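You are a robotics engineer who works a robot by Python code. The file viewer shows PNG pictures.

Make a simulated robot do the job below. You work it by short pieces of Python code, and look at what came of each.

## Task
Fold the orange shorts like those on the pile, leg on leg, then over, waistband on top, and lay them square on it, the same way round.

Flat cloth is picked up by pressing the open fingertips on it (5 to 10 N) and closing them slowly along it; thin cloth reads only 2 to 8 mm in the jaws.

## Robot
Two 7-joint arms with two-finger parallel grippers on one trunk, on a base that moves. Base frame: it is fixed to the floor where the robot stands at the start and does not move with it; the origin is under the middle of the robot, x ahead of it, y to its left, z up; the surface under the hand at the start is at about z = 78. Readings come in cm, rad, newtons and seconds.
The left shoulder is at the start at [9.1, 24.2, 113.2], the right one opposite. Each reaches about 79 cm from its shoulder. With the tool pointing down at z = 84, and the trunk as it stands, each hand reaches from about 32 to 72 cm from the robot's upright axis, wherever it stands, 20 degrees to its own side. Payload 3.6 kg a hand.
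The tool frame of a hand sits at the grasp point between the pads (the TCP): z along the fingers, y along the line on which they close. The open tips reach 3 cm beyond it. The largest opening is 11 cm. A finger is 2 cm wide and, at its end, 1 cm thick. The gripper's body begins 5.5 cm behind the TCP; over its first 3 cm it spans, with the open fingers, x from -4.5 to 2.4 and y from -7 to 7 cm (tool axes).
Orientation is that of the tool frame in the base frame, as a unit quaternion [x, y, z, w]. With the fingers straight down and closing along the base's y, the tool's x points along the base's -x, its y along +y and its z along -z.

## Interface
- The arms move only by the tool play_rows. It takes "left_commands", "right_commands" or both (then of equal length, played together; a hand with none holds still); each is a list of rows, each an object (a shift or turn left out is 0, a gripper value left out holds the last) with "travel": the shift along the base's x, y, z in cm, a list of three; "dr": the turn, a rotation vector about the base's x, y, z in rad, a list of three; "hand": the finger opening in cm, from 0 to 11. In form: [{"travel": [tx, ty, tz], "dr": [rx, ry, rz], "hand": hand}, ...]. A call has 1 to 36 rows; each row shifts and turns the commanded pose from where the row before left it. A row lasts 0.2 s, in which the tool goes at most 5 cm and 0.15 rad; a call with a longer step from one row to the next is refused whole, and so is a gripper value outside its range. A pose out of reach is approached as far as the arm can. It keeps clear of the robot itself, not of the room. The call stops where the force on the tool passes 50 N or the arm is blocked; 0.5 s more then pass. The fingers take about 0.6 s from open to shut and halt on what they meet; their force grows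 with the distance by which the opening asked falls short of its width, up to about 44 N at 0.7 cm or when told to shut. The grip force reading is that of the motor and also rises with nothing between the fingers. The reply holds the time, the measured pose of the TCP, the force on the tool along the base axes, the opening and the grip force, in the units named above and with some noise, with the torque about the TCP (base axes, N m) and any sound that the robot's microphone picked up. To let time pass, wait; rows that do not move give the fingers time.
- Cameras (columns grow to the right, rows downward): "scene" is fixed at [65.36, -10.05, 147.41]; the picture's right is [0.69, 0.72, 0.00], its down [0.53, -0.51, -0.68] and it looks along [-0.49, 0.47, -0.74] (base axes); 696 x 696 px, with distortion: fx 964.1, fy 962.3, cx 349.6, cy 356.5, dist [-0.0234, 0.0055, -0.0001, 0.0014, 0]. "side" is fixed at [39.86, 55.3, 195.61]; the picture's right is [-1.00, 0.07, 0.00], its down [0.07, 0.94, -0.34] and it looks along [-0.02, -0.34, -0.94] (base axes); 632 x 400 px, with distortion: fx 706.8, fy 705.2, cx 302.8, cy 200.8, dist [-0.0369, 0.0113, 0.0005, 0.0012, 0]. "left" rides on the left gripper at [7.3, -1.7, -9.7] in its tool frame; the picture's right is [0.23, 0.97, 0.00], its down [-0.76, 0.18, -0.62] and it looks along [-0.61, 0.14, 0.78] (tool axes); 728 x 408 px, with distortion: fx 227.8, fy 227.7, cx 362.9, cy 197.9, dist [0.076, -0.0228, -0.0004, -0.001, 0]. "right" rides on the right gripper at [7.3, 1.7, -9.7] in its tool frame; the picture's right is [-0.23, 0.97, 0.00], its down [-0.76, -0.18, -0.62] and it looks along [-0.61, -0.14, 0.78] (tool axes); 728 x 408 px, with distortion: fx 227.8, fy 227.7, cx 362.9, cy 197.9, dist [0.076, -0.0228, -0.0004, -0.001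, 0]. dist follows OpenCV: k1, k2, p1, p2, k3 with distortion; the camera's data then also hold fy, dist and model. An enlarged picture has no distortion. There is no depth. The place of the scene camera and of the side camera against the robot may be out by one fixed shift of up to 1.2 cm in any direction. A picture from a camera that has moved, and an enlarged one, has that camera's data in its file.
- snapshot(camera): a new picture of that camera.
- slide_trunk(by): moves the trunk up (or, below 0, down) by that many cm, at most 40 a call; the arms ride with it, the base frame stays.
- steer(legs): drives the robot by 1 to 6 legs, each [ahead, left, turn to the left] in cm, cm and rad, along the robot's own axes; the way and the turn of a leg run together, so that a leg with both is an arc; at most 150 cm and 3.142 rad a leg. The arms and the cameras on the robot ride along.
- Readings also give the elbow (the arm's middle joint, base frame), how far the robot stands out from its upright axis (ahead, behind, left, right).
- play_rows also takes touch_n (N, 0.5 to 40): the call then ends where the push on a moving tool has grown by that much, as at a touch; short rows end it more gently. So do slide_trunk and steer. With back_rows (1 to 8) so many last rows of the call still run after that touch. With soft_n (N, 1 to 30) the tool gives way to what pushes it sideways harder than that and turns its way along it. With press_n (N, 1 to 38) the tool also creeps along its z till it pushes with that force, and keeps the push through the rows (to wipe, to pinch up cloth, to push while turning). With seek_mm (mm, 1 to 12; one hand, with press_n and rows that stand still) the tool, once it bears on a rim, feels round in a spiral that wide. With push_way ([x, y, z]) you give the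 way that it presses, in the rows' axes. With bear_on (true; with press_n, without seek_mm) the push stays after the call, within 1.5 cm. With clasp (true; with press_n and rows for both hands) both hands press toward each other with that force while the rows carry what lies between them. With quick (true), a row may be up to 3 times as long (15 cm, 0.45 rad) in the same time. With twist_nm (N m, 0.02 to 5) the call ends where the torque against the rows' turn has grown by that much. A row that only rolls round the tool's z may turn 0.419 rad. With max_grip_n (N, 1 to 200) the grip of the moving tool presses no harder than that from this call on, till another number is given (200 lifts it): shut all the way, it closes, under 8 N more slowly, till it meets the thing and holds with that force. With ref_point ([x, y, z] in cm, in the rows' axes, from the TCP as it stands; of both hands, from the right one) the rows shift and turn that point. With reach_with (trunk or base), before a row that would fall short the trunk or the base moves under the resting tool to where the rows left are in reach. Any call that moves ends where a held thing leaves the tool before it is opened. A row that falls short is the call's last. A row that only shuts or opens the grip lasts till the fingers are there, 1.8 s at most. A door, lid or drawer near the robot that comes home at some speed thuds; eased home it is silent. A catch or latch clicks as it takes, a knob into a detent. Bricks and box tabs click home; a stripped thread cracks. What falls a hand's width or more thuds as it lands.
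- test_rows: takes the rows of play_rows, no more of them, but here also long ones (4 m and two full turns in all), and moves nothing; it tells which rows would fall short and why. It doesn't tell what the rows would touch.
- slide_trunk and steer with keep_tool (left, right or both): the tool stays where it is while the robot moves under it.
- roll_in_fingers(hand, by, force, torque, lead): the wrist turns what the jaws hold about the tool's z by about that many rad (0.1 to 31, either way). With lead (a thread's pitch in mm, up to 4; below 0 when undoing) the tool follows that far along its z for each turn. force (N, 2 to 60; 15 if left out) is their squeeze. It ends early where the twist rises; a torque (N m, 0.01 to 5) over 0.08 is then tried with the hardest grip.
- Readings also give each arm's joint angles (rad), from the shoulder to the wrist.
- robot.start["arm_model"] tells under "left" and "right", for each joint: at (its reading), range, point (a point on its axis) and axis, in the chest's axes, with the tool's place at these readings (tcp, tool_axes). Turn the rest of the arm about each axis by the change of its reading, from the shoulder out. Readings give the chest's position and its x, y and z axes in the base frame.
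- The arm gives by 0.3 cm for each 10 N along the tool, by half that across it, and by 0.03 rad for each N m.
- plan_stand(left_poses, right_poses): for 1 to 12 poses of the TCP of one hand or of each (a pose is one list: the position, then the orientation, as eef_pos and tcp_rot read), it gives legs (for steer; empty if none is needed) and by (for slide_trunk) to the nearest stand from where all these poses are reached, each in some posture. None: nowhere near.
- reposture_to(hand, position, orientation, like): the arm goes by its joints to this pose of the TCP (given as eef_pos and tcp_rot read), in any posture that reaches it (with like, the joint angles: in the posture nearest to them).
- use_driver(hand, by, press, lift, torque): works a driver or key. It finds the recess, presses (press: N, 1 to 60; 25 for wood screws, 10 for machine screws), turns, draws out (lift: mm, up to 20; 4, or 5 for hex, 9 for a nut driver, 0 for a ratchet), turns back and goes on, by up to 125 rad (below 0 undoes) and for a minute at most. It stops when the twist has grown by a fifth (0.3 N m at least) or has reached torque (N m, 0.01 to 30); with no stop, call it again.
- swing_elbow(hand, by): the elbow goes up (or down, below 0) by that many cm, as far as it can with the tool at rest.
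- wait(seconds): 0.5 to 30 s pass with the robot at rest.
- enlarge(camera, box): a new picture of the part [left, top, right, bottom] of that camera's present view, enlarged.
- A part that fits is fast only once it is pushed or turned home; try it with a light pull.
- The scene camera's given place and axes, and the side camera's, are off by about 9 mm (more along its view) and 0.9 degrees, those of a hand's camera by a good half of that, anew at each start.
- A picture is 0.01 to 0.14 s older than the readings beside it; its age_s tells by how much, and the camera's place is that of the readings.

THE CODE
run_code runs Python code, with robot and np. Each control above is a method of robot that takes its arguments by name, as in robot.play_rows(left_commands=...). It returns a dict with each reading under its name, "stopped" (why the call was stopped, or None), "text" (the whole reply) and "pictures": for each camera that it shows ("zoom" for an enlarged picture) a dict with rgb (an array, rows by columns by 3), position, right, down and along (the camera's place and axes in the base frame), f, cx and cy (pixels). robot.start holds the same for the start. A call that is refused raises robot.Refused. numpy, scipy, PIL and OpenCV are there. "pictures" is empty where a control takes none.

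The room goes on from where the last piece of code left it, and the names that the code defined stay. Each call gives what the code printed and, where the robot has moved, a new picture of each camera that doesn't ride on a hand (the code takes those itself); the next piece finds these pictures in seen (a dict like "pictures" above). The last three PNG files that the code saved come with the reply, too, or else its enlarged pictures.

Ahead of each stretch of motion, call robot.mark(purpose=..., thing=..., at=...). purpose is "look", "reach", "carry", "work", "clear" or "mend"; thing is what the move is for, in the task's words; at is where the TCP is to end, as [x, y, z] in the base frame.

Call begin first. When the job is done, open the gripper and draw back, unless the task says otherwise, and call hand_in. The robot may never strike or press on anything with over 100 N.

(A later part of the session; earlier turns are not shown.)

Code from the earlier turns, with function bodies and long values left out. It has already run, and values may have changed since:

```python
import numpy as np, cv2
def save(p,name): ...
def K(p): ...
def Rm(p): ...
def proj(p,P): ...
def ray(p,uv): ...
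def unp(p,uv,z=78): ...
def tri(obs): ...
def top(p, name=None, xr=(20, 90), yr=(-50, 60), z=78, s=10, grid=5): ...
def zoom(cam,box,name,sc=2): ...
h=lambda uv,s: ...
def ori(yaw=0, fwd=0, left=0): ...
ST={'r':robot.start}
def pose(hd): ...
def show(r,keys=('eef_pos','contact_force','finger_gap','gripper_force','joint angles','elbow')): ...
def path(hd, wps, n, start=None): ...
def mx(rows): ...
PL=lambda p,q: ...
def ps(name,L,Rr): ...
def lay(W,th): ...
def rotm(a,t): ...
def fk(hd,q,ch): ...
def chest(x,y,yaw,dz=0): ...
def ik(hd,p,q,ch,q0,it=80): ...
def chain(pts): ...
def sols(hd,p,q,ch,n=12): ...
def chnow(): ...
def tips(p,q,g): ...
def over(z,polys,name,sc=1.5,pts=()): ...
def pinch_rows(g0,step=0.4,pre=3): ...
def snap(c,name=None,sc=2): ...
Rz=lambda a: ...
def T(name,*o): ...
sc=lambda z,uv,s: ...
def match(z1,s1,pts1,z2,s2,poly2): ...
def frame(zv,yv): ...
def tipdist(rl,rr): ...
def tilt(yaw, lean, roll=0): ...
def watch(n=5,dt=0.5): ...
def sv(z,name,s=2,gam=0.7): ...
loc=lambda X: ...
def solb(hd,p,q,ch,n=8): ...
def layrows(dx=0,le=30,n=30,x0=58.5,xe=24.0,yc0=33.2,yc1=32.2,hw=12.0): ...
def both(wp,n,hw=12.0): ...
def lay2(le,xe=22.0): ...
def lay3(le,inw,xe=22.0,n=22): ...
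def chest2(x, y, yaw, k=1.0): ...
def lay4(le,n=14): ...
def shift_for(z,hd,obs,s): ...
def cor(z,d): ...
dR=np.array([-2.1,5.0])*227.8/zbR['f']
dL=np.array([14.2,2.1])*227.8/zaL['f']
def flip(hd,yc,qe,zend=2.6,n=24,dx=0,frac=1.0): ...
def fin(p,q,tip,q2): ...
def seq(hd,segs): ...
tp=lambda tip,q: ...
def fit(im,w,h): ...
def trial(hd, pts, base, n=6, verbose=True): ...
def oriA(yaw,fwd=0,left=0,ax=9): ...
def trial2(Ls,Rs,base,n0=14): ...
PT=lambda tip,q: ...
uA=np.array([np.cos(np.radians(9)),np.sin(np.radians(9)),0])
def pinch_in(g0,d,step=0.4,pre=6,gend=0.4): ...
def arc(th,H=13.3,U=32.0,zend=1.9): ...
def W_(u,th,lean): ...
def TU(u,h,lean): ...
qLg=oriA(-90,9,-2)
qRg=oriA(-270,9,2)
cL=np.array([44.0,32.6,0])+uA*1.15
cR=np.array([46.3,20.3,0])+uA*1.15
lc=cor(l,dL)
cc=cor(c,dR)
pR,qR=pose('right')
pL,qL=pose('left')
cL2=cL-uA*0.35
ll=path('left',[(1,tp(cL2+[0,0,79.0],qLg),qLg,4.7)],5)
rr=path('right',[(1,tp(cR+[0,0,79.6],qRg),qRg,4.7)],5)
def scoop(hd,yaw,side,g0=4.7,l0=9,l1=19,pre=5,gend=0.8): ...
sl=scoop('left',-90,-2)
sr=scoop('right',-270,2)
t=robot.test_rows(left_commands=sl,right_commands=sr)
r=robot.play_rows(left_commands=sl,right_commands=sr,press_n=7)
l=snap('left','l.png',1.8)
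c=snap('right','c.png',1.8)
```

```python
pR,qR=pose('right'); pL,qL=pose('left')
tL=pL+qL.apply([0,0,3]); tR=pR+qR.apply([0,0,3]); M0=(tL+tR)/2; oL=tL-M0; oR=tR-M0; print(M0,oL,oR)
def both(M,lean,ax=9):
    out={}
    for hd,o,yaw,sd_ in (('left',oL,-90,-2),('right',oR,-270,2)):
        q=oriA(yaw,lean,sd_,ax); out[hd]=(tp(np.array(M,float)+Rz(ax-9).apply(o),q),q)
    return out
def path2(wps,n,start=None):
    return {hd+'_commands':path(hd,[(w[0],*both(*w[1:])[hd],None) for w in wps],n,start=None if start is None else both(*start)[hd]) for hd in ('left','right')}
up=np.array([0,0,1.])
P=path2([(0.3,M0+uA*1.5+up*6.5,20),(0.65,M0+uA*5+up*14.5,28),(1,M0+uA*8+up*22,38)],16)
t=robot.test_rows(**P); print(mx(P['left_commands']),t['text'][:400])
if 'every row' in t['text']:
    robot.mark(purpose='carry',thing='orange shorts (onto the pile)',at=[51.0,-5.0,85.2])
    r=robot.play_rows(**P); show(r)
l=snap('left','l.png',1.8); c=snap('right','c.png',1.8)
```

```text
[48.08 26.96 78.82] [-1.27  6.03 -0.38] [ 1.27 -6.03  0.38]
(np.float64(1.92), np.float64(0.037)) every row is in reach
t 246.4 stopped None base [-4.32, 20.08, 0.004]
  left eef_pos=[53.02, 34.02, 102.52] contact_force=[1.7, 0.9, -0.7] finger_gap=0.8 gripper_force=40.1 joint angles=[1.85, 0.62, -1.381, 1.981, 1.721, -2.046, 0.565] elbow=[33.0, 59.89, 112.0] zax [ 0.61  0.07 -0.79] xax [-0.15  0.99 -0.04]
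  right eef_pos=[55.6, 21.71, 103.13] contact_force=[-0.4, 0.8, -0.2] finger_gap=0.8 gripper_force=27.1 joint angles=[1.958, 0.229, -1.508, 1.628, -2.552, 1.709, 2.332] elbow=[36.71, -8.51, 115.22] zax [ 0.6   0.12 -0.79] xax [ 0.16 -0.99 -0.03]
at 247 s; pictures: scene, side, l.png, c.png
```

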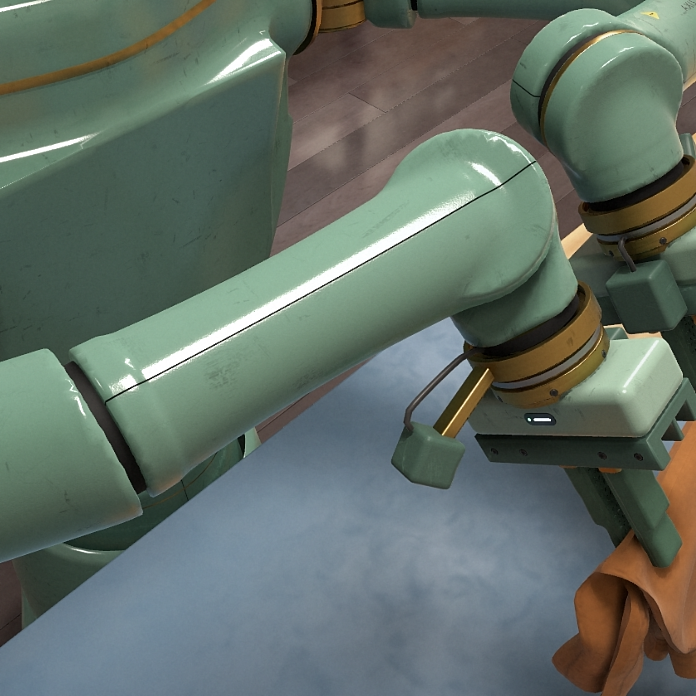

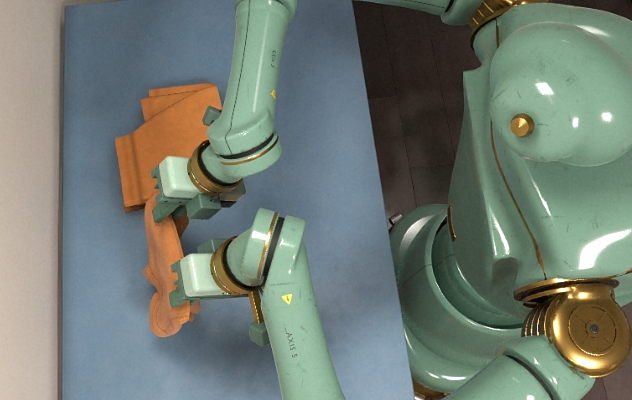

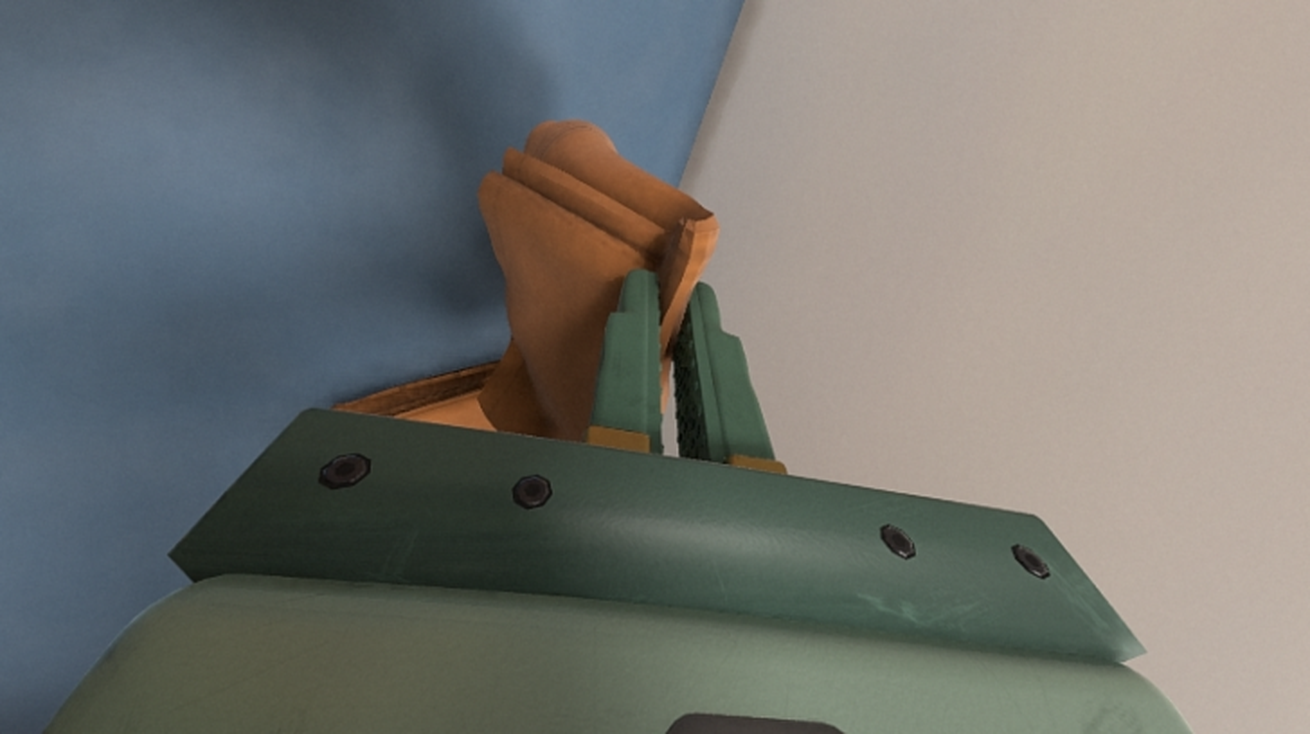

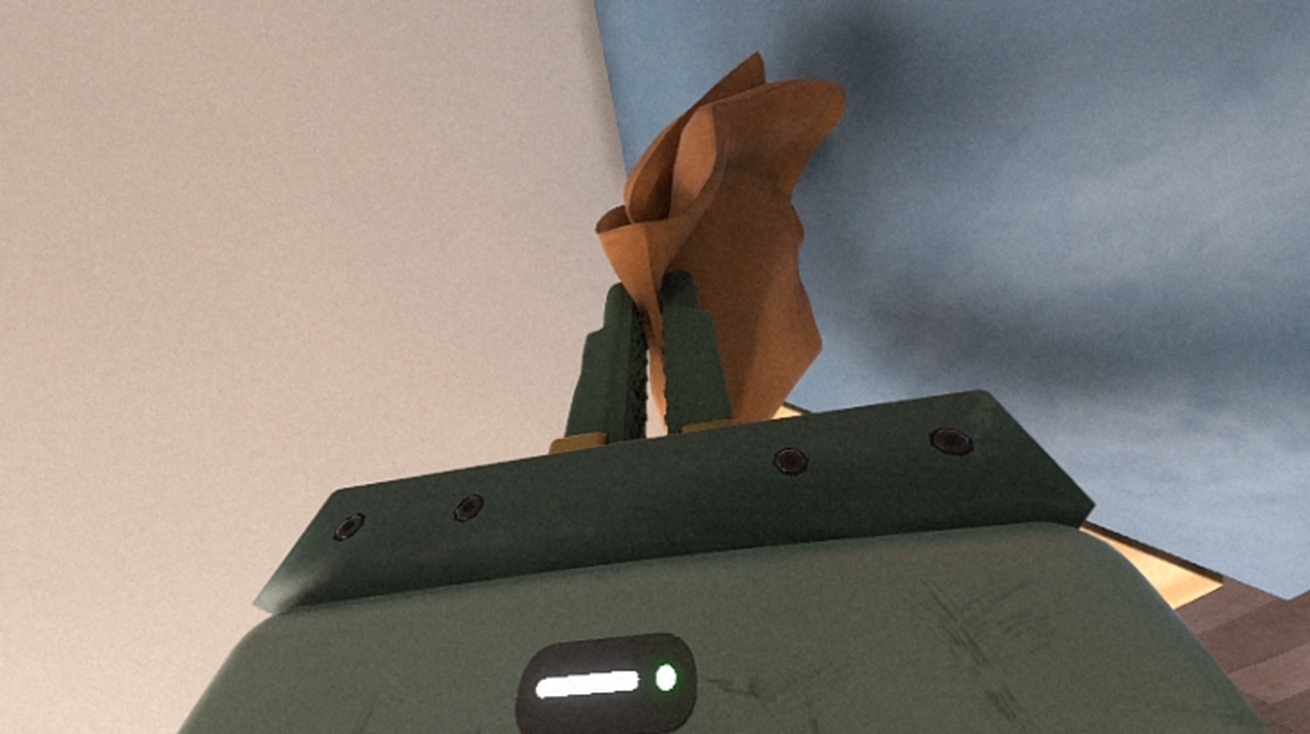

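```python
z1=zoom('scene',[516,500,696,696],'z1.png',1.4)
zr=zoom('right',[280,10,560,250],'z2.png',1.6)
zl_=zoom('left',[220,40,460,260],'z3.png',1.6)
```

```text
at 248 s; pictures: z1.png, z2.png, z3.png
```

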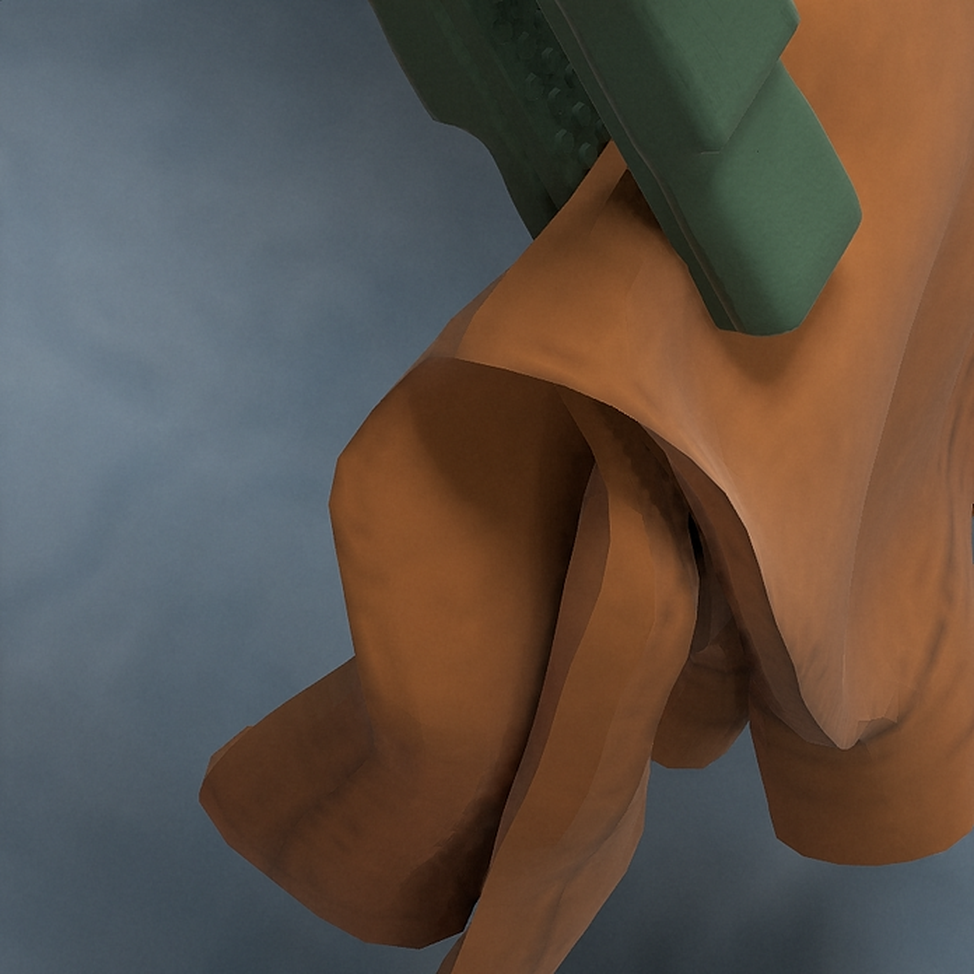

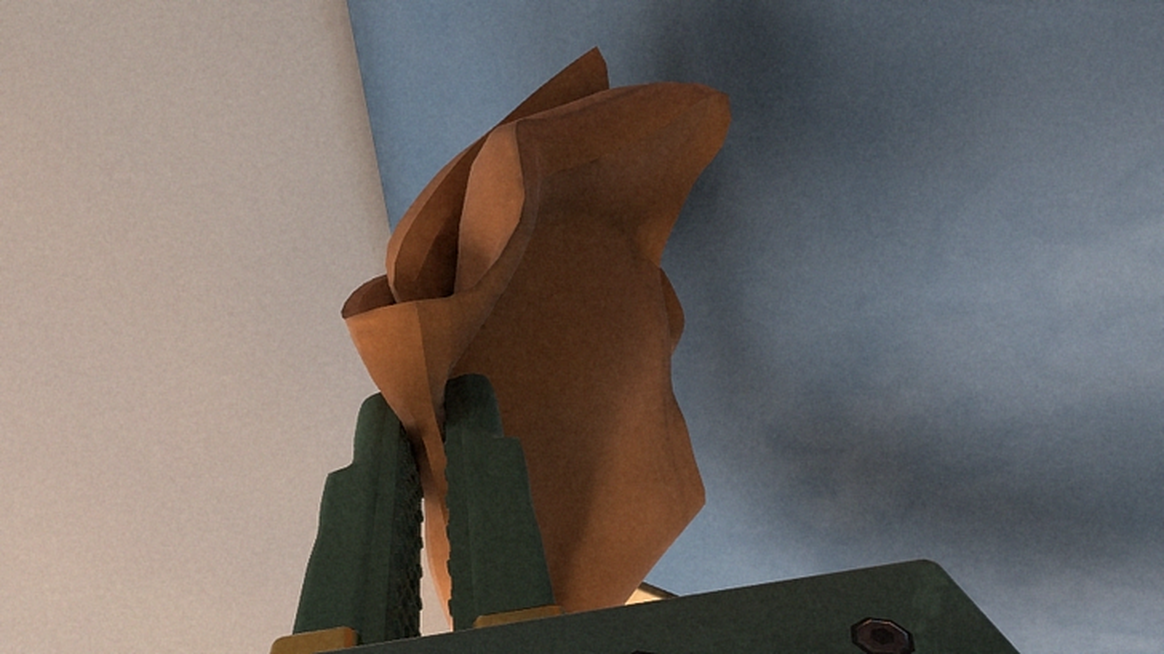

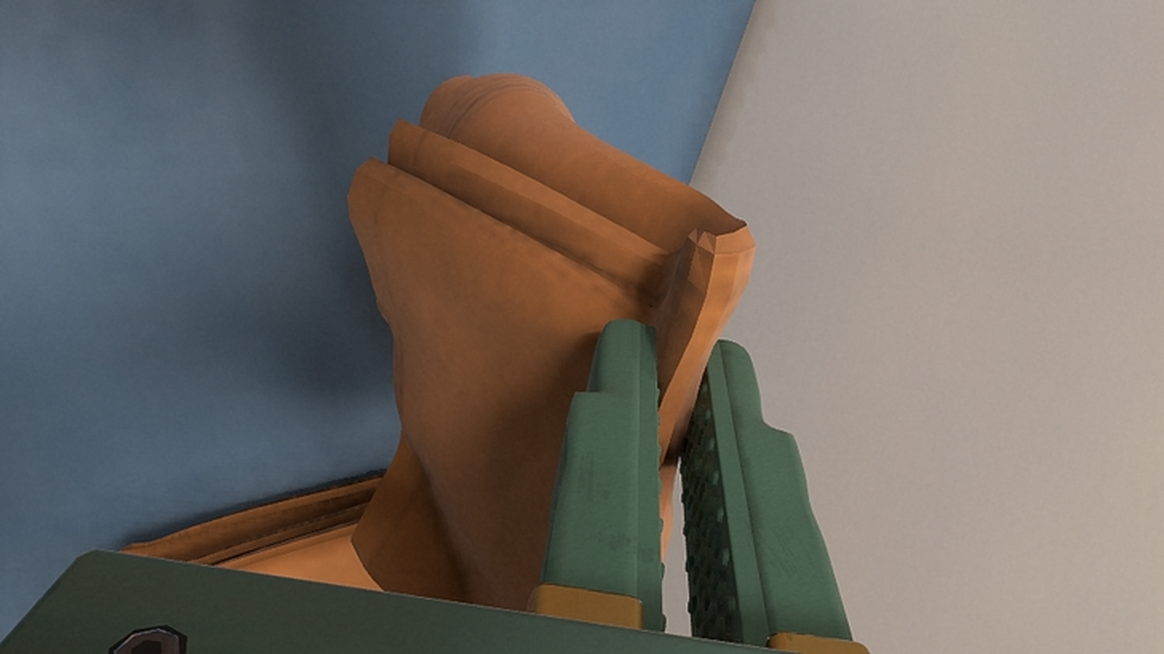

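```python
A=lambda u,v,s:((u+.5)/s-.5,(v+.5)/s-.5)
print('B corner',tri([(z1,A(205,785,1.4)),(zr,A(728,100,1.6))]))
print('B corner L',tri([(zl_,A(355,540,1.6)),(zr,A(728,100,1.6))]))
print('B left hem',tri([(zl_,A(352,195,1.6)),(zr,A(704,497,1.6))]))
print('B knee',tri([(z1,A(332,490,1.4)),(zr,A(518,125,1.6))]))
print('fold right',tri([(z1,A(440,355,1.4)),(zr,A(455,297,1.6))]))
z2=zoom('side',[120,170,260,350],'z2.png',2)
```

```text
B corner (array([54.92, 17.86, 90.24]), [0.44250248921860075, 0.4425024892186061])
B corner L (array([55.18, 18.51, 89.19]), [0.24815508239953352, 0.24815508239953762])
B left hem (array([53.25, 32.76, 88.96]), [0.32690123521573167, 0.32690123521574155])
B knee (array([ 55.41,  16.21, 100.06]), [0.1724428157288144, 0.1724428157287958])
fold right (array([ 55.56,  17.9 , 101.65]), [0.20501512403384517, 0.2050151240338626])
at 248 s; pictures: z2.png
```

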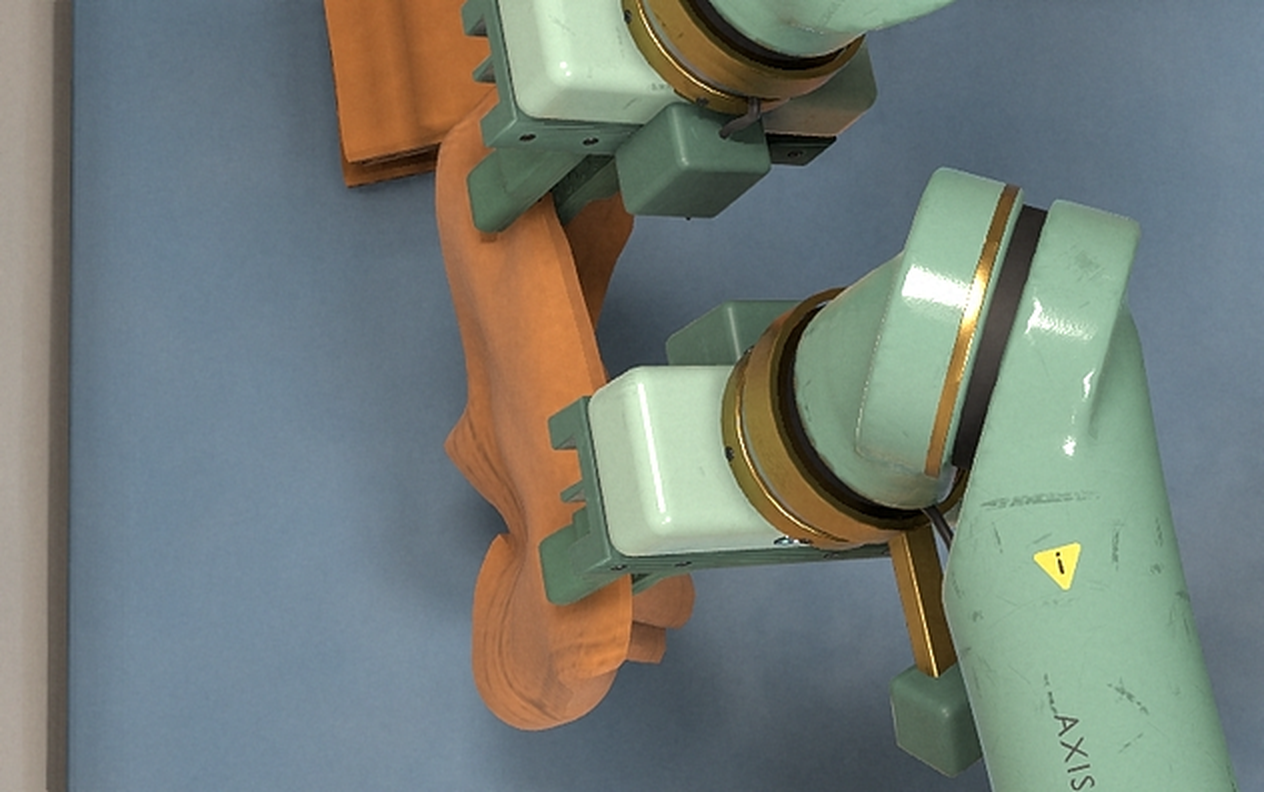

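```python
AX=10.0; uF=Rz(AX).apply([1,0,0]); F=np.array([52.3,1.3,81.6])
def K(u,h_,lean): return (F+uF*u+up*h_,lean,AX)
Mnow=M0+uA*8+up*22
for base in [(-6,0),(-8,0),(-10,0),(-8,-4),(-8,5),(-10,5),(-12,2)]:
    b=ST['r']['robot x, y, heading']; off=np.array([b[0]-base[0],b[1]-base[1],0])
    for ln in (55,50,45):
        ks=[K(20,18,50),K(16,11,52),K(8,6.5,ln),K(0,1.3,ln),K(-3.5,3.0,ln)]
        ks=[(k[0]+off,)+k[1:] for k in ks]
        P=path2([(0.3,*ks[0]),(0.45,*ks[1]),(0.65,*ks[2]),(0.88,*ks[3]),(1,*ks[4])],30)
        t=robot.test_rows(**P)['text']; print(base,ln,t[:170])
        if 'every row' in t: break
```

```text
(-6, 0) 55 right hand would fall short: row 19, 20, 21, 22, 23, 24, 26 (row 19: joint 5, 7 at its end (1 is at the shoulder); short by 1.0 cm and 0.017 rad; another posture of the a
(-6, 0) 50 right hand would fall short: row 22, 23, 24, 26 (row 22: joint 5, 7 at its end (1 is at the shoulder); short by 1.5 cm and 0.0 rad; another posture of the arm reaches the
(-6, 0) 45 right hand would fall short: row 27 (row 27: joint 5, 7 at its end (1 is at the shoulder); short by 1.0 cm and 0.017 rad; another posture of the arm reaches the last pose
(-8, 0) 55 right hand would fall short: row 20, 21, 22, 23, 24, 26 (row 20: joint 5, 7 at its end (1 is at the shoulder); short by 1.7 cm and 0.0 rad; another posture of the arm rea
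(-8, 0) 50 right hand would fall short: row 23, 24, 26 (row 23: joint 5, 7 at its end (1 is at the shoulder); short by 1.5 cm and 0.017 rad; another posture of the arm reaches the l
(-8, 0) 45 every row is in reach
(-10, 0) 55 right hand would fall short: row 21, 22, 23, 24, 26 (row 21: joint 5, 7 at its end (1 is at the shoulder); short by 2.0 cm and 0.017 rad; another posture of the arm reach
(-10, 0) 50 right hand would fall short: row 24, 26 (row 24: joint 5, 7 at its end (1 is at the shoulder); short by 1.4 cm and 0.0 rad; another posture of the arm reaches the last po
(-10, 0) 45 every row is in reach
(-8, -4) 55 right hand would fall short: row 20, 21, 22, 23, 24, 26 (row 20: joint 5, 7 at its end (1 is at the shoulder); short by 0.9 cm and 0.017 rad; another posture of the arm r
(-8, -4) 50 right hand would fall short: row 23, 24, 26 (row 23: joint 5, 7 at its end (1 is at the shoulder); short by 0.9 cm and 0.0 rad; another posture of the arm reaches the las
(-8, -4) 45 every row is in reach
(-8, 5) 55 right hand would fall short: row 20, 21, 22, 23, 24, 26 (row 20: joint 5, 7 at its end (1 is at the shoulder); short by 2.0 cm and 0.017 rad; another posture of the arm r
(-8, 5) 50 right hand would fall short: row 23, 24, 26 (row 23: joint 5, 7 at its end (1 is at the shoulder); short by 1.7 cm and 0.017 rad; another posture of the arm reaches the l
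(-8, 5) 45 every row is in reach
(-10, 5) 55 right hand would fall short: row 20, 21, 22, 23, 24, 26 (row 20: joint 5, 7 at its end (1 is at the shoulder); short by 0.8 cm and 0.0 rad; another posture of the arm rea
(-10, 5) 50 right hand would fall short: row 24, 26 (row 24: joint 5, 7 at its end (1 is at the shoulder); short by 1.5 cm and 0.017 rad; another posture of the arm reaches the last 
(-10, 5) 45 every row is in reach
(-12, 2) 55 right hand would fall short: row 8, 9, 22, 23, 24, 26 (row 8: the arm is stretched; short by 0.3 cm and 0.0 rad; another posture of the arm reaches the last pose; with re
(-12, 2) 50 right hand would fall short: row 8, 9, 26 (row 8: the arm is stretched; short by 0.3 cm and 0.0 rad; another posture of the arm reaches the last pose; with reach_with the
(-12, 2) 45 right hand would fall short: row 8, 9 (row 8: the arm is stretched; short by 0.3 cm and 0.0 rad; another posture of the arm reaches the last pose; with reach_with the rob
at 248 s; pictures: scene, side
```

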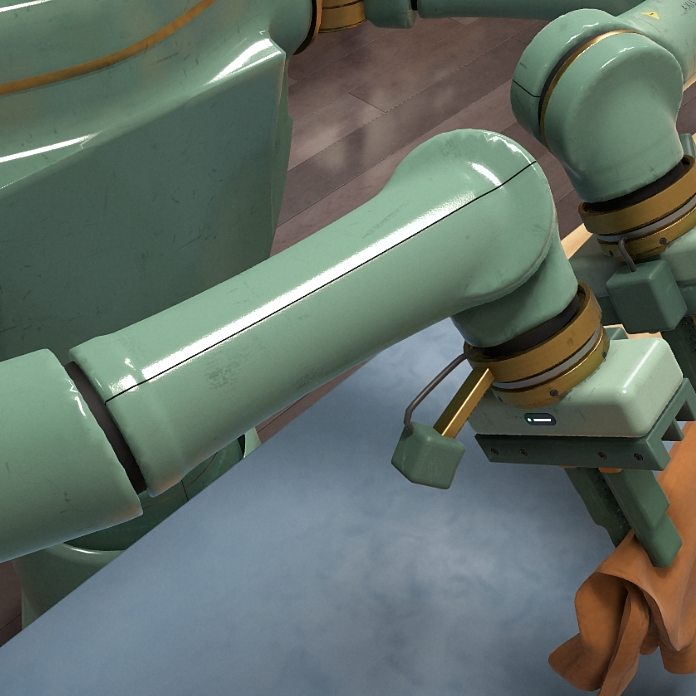

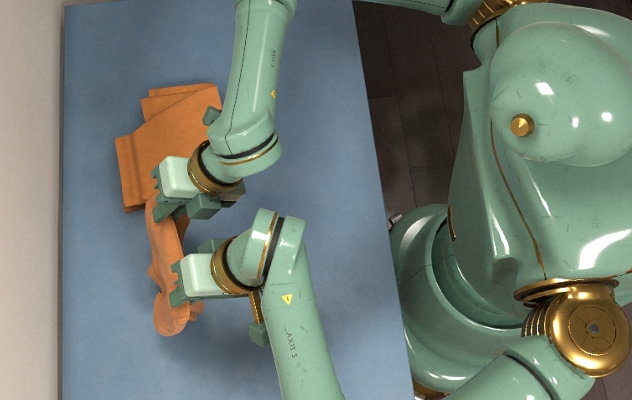

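```python
r=robot.steer(legs=[[-4.7,-20,0]]); show(r,('eef_pos','finger_gap'))
if r['stopped'] is None:
    P=path2([(0.6,F+uF*14+[0,1.0,19.0],46,AX),(1,*K(20,16.5,50))],14)
    t=robot.test_rows(**P); print(mx(P['left_commands']),t['text'][:300])
    if 'every row' in t['text']:
        r=robot.play_rows(**P); show(r,('eef_pos','finger_gap','contact_force'))
l=snap('left','l.png',1.8); c=snap('right','c.png',1.8)
z2=zoom('side',[40,50,280,240],'z2.png',1.8)
```

```text
t 250.3 stopped None base [-8.8, 0.4, 0.003]
  left eef_pos=[48.35, 14.06, 102.46] finger_gap=0.8 zax [ 0.61  0.07 -0.79] xax [-0.15  0.99 -0.04]
  right eef_pos=[50.92, 1.74, 103.17] finger_gap=0.8 zax [ 0.6   0.12 -0.79] xax [ 0.16 -0.99 -0.03]
(np.float64(2.07), np.float64(0.022)) every row is in reach
t 254.3 stopped None base [-8.79, 0.44, 0.003]
  left eef_pos=[68.31, 10.53, 99.6] finger_gap=0.8 contact_force=[1.8, 1.7, -1.2] zax [ 0.75  0.11 -0.65] xax [-0.18  0.98 -0.03]
  right eef_pos=[71.14, -1.67, 100.47] finger_gap=0.8 contact_force=[0.2, -0.3, -0.6] zax [ 0.75  0.15 -0.64] xax [ 0.17 -0.98 -0.04]
at 255 s; pictures: scene, side, l.png, c.png, z2.png
```

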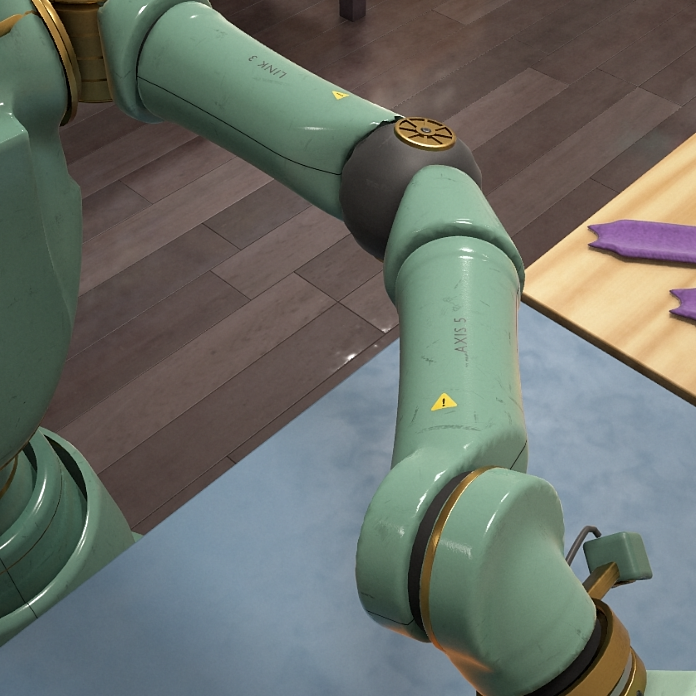

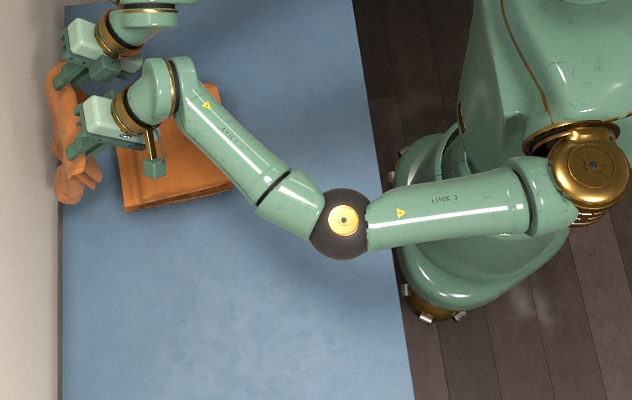

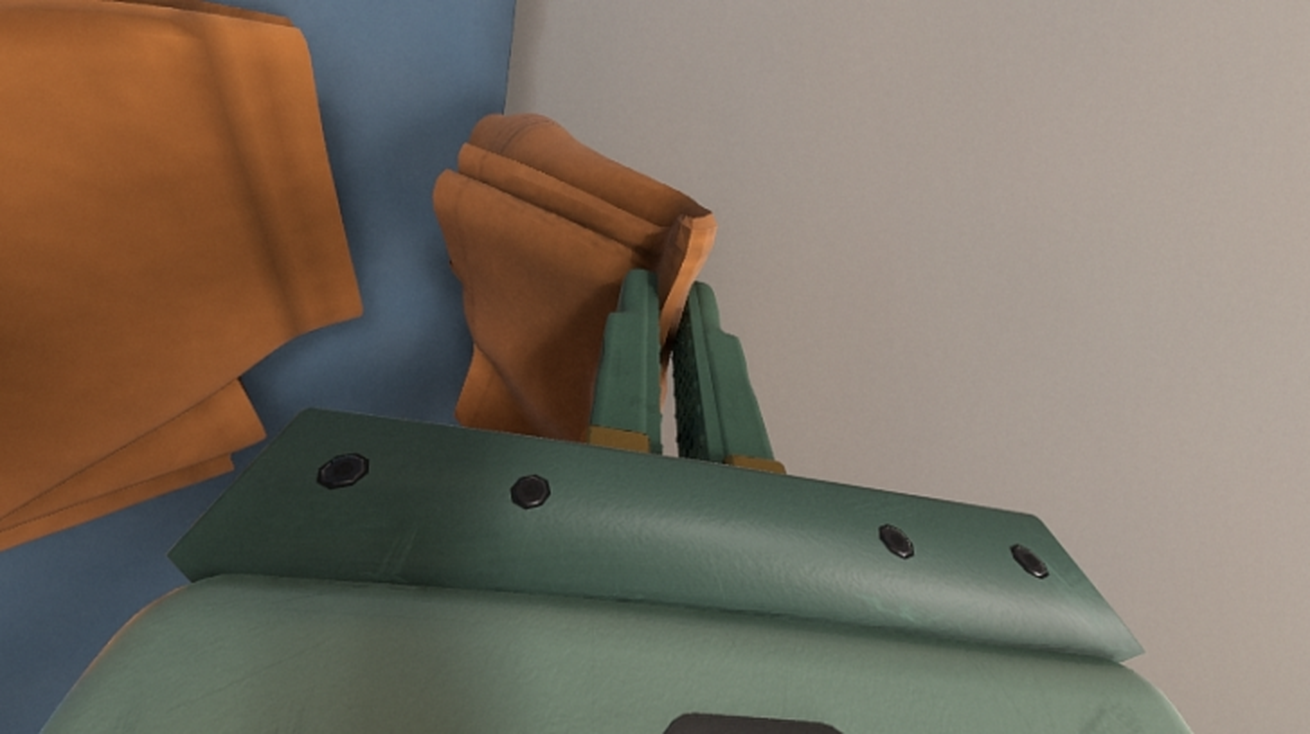

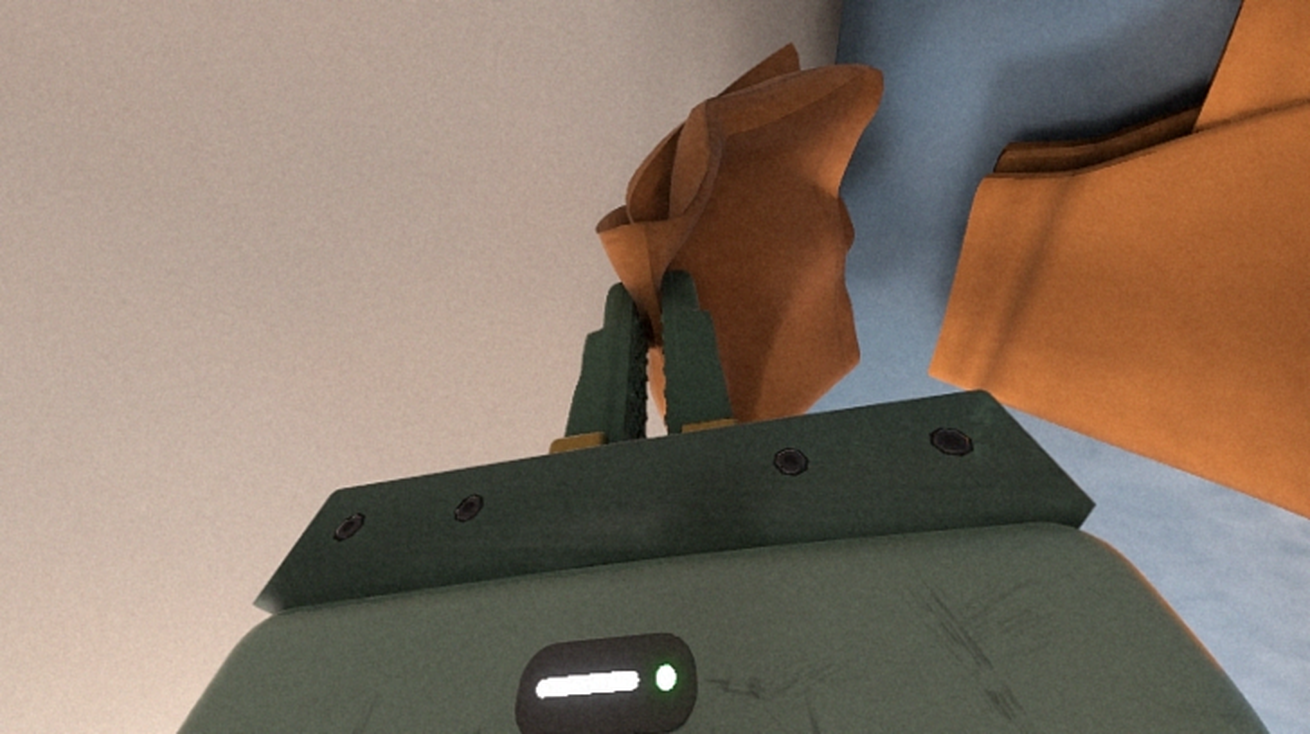

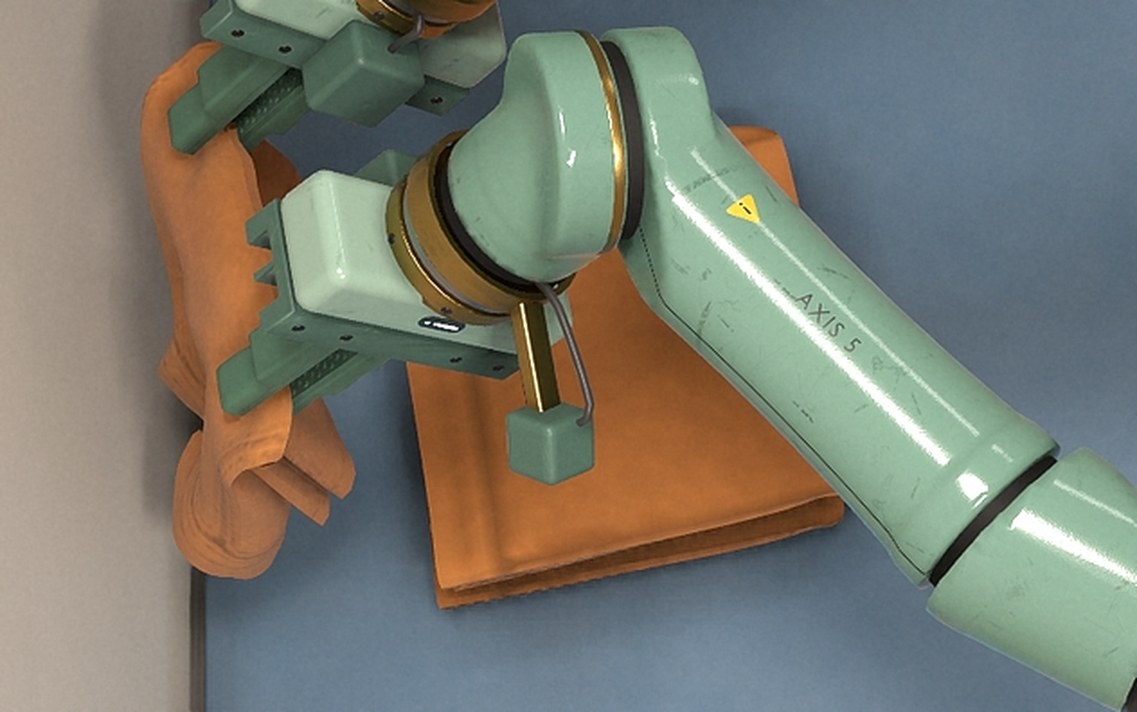

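```python
lc=cor(l,dL); cc=cor(c,dR); sd=snap('side')
def TT(n,*o): 
    X,e=tri([(p,A(u,v,s)) for p,u,v,s in o]); d=X-F; print(n,np.round(X,2),np.round(e,2),'u,v,h',np.round([d@uF,d@np.array([-uF[1],uF[0],0]),d[2]],1)); return X
TT('pile waist L',(lc,303,30,1.8),(cc,929,373,1.8))
TT('pile waist R',(lc,362,314,1.8),(cc,982,179,1.8))
TT('pile waist L + side',(lc,303,30,1.8),(cc,929,373,1.8),(z2,443,588,1.8))
TT('hem B left',(lc,435,185,1.8),(cc,860,357,1.8))
TT('hem B right',(lc,456,415,1.8),(cc,882,78,1.8))
TT('hem B left/side',(lc,437,180,1.8),(z2,350,492,1.8))
TT('hem A left/side',(lc,460,148,1.8),(z2,323,522,1.8))
for n,p_ in dict(wl=(67.4,13.4),wr=(69.3,0.3),fl=(48.1,9.8),fr=(51,-9)).items():
    d=np.r_[p_,81.6]-F; print(n,np.round([d@uF,d@np.array([-uF[1],uF[0],0])],1))
```

```text
Traceback (most recent call last):
  File "code114", line 4, in <module>
    TT('pile waist L',(lc,303,30,1.8),(cc,929,373,1.8))
    ~~^^^^^^^^^^^^^^^^^^^^^^^^^^^^^^^^^^^^^^^^^^^^^^^^^
  File "code114", line 3, in TT
    X,e=tri([(p,A(u,v,s)) for p,u,v,s in o]); d=X-F; print(n,np.round(X,2),np.round(e,2),'u,v,h',np.round([d@uF,d@np.array([-uF[1],uF[0],0]),d[2]],1)); return X
        ~~~^^^^^^^^^^^^^^^^^^^^^^^^^^^^^^^^^
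  File "code3", line 28, in tri
    v=ray(p,uv);M=np.eye(3)-np.outer(v,v);A+=M;b+=M@np.asarray(p['position'])
  File "code3", line 20, in ray
    xy=cv2.undistortPointsIter(np.array([[uv]],float),K(p),np.array(d,float),None,None,(3,100,1e-8))[0,0]
                                                      ~^^^
TypeError: K() missing 2 required positional arguments: 'h_' and 'lean'
at 256 s; pictures: none, as the robot has not moved
```

```python
def KP(u,h_,lean): return (F+uF*u+up*h_,lean,AX)
def K(p): return np.array([[p['f'],0,p['cx']],[0,p.get('fy',p['f']),p['cy']],[0,0,1.]])
TT('pile waist L',(lc,303,30,1.8),(cc,929,373,1.8))
TT('pile waist R',(lc,362,314,1.8),(cc,982,179,1.8))
TT('pile waist L + side',(lc,303,30,1.8),(cc,929,373,1.8),(z2,443,588,1.8))
TT('hem B left',(lc,435,185,1.8),(cc,860,357,1.8))
TT('hem B right',(lc,456,415,1.8),(cc,882,78,1.8))
TT('hem B left/side',(lc,437,180,1.8),(z2,350,492,1.8))
TT('hem A left/side',(lc,460,148,1.8),(z2,323,522,1.8))
for n,p_ in dict(wl=(67.4,13.4),wr=(69.3,0.3),fl=(48.1,9.8),fr=(51,-9)).items():
    d=np.r_[p_,81.6]-F; print(n,np.round([d@uF,d@np.array([-uF[1],uF[0],0])],1))
```

```text
pile waist L [67.08 13.29 80.94] [0.58 0.58] u,v,h [16.6  9.2 -0.7]
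pile waist R [68.83  0.39 81.27] [0.66 0.66] u,v,h [16.1 -3.8 -0.3]
pile waist L + side [67.18 13.3  80.95] [0.68 0.48 0.2 ] u,v,h [16.7  9.2 -0.6]
hem B left [69.82  9.67 85.65] [0.68 0.68] u,v,h [18.7  5.2  4. ]
hem B right [72.06 -4.87 86.34] [0.75 0.75] u,v,h [18.4 -9.5  4.7]
hem B left/side [71.76  8.26 80.99] [0.05 0.05] u,v,h [20.4  3.5 -0.6]
hem A left/side [72.78 10.   81.31] [0.26 0.26] u,v,h [21.7  5.  -0.3]
wl [17.   9.3]
wr [16.6 -3.9]
fl [-2.7  9.1]
fr [-3.1 -9.9]
at 256 s; pictures: none, as the robot has not moved
```

```python
P=path2([(0.36,*KP(17.8,11.8,52)),(0.58,*KP(15.0,10.0,52)),(1,*KP(9.0,7.2,50))],16)
t=robot.test_rows(**P); print(mx(P['left_commands']),t['text'][:300])
if 'every row' in t['text']:
    r=robot.play_rows(**P); show(r,('eef_pos','finger_gap','contact_force'))
l=snap('left','l.png',1.8); c=snap('right','c.png',1.8)
z2=zoom('side',[60,50,280,240],'z2.png',1.8)
```

```text
(np.float64(1.23), np.float64(0.008)) every row is in reach
t 259.6 stopped None base [-8.79, 0.44, 0.003]
  left eef_pos=[57.47, 8.5, 90.31] finger_gap=0.8 contact_force=[2.2, 1.9, -1.0] zax [ 0.76  0.11 -0.64] xax [-0.17  0.98 -0.04]
  right eef_pos=[60.27, -3.64, 91.15] finger_gap=0.8 contact_force=[0.1, -0.5, -0.4] zax [ 0.75  0.15 -0.65] xax [ 0.17 -0.98 -0.03]
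at 260 s; pictures: scene, side, l.png, c.png, z2.png
```

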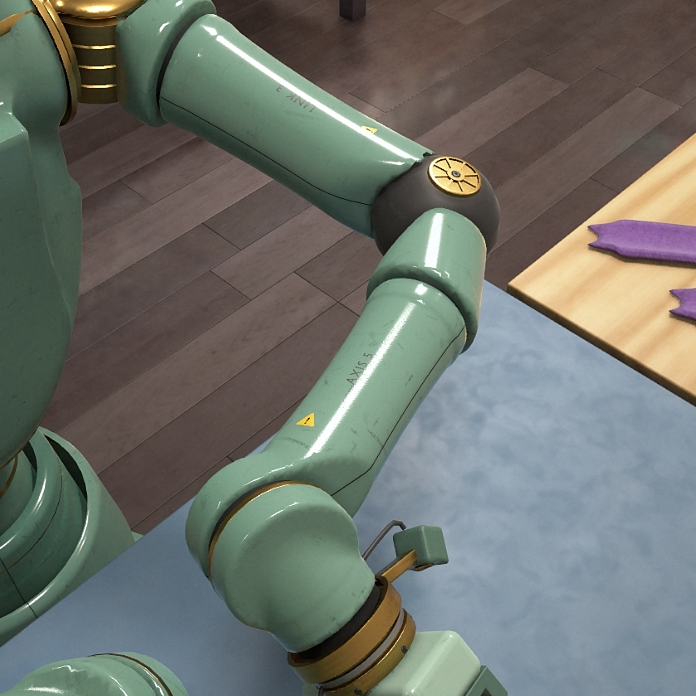

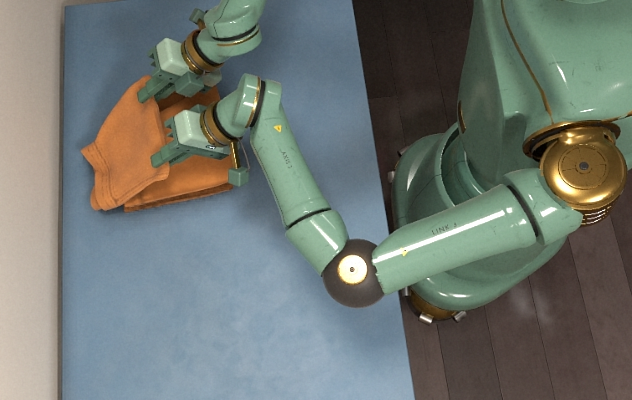

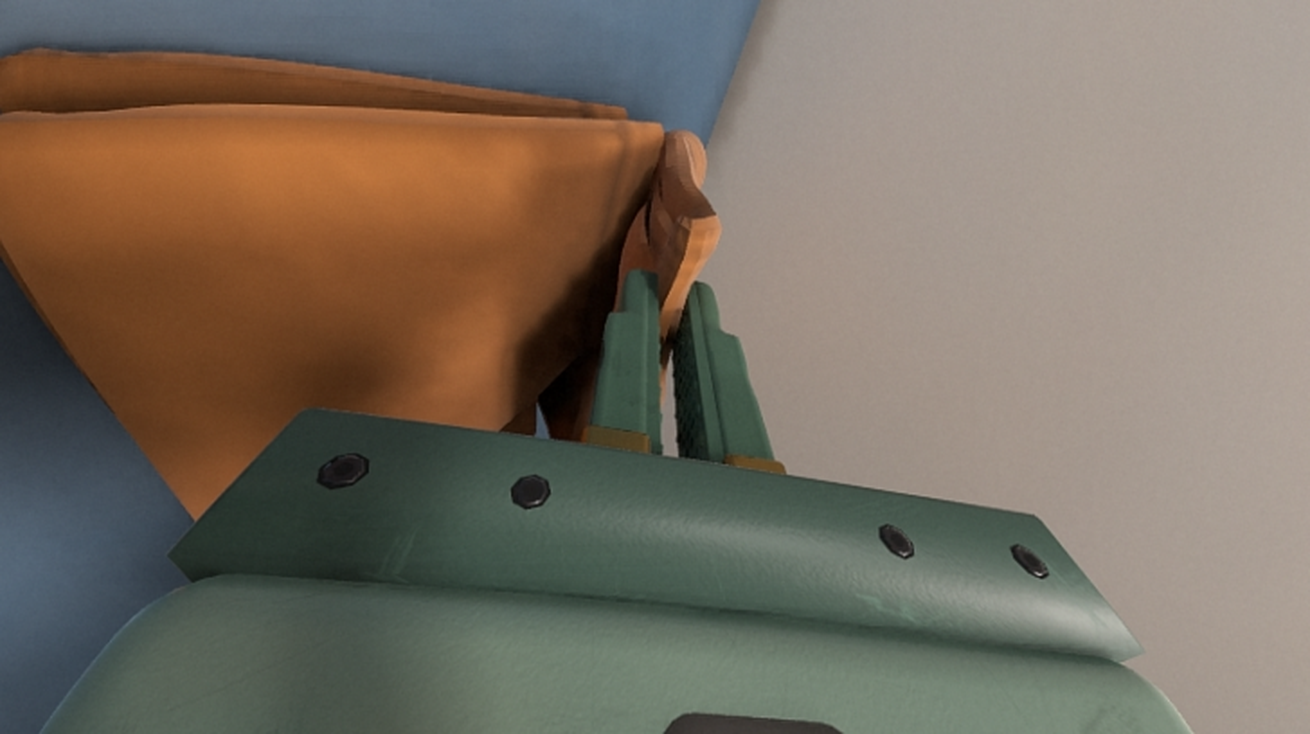

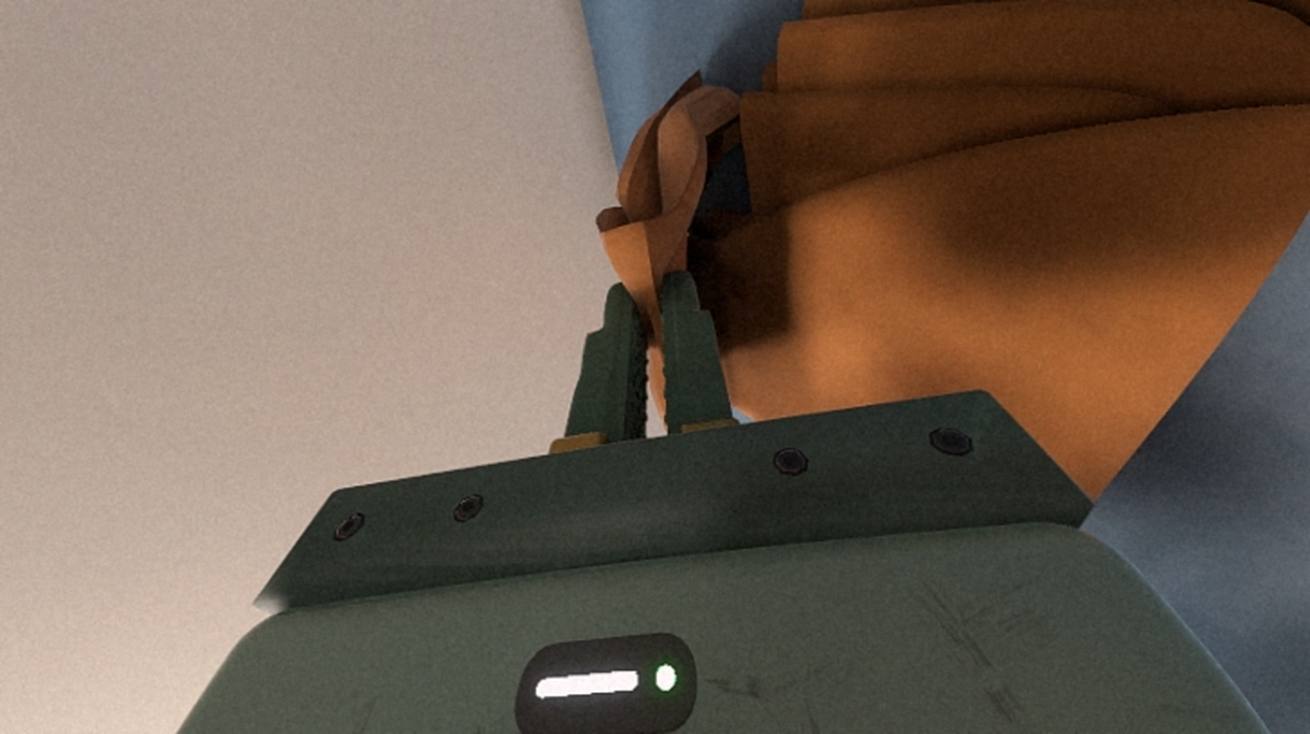

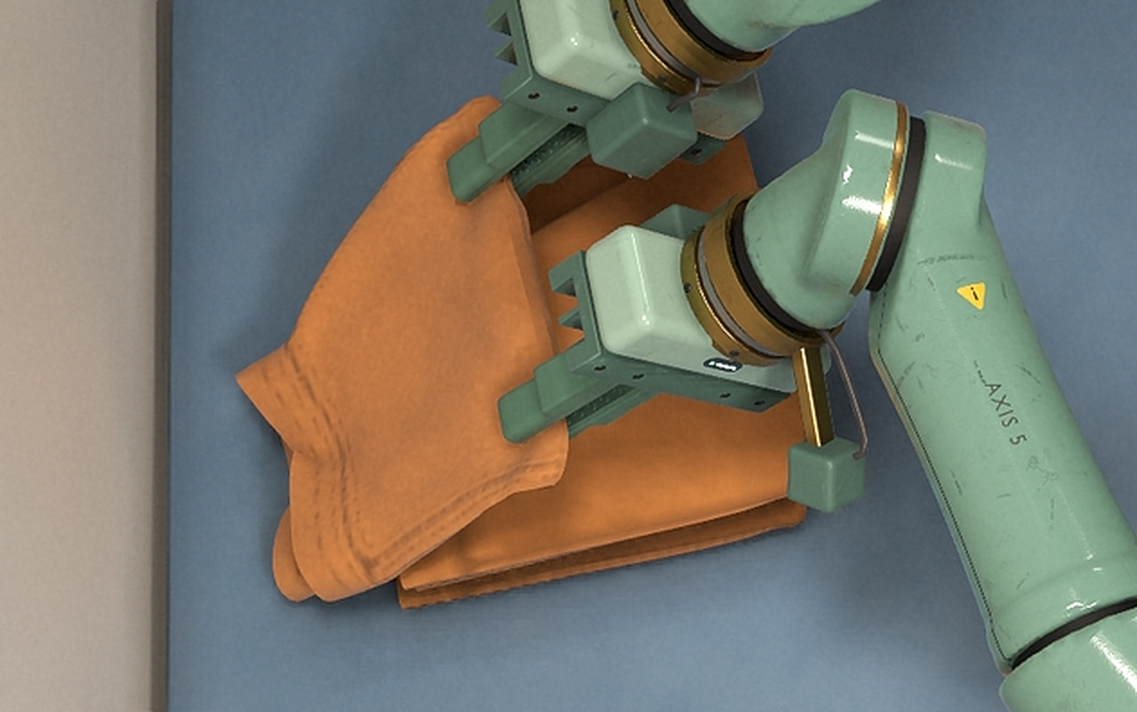

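```python
P=path2([(1,*KP(3.5,3.9,47))],8)
t=robot.test_rows(**P); print(mx(P['left_commands']),t['text'][:300])
if 'every row' in t['text']:
    r=robot.play_rows(**P); show(r,('eef_pos','finger_gap','contact_force'))
l=snap('left','l.png',1.8); zr=zoom('right',[250,0,610,230],'c.png',1.8)
z2=zoom('side',[70,50,290,240],'z2.png',1.8)
```

```text
(np.float64(0.96), np.float64(0.009)) every row is in reach
t 261.8 stopped None base [-8.79, 0.44, 0.003]
  left eef_pos=[52.22, 7.64, 87.23] finger_gap=0.8 contact_force=[2.2, 1.8, -0.4] zax [ 0.73  0.11 -0.68] xax [-0.17  0.98 -0.03]
  right eef_pos=[54.95, -4.59, 87.9] finger_gap=0.8 contact_force=[0.6, -0.1, -0.3] zax [ 0.72  0.16 -0.68] xax [ 0.18 -0.98 -0.04]
at 262 s; pictures: scene, side, l.png, c.png, z2.png
```

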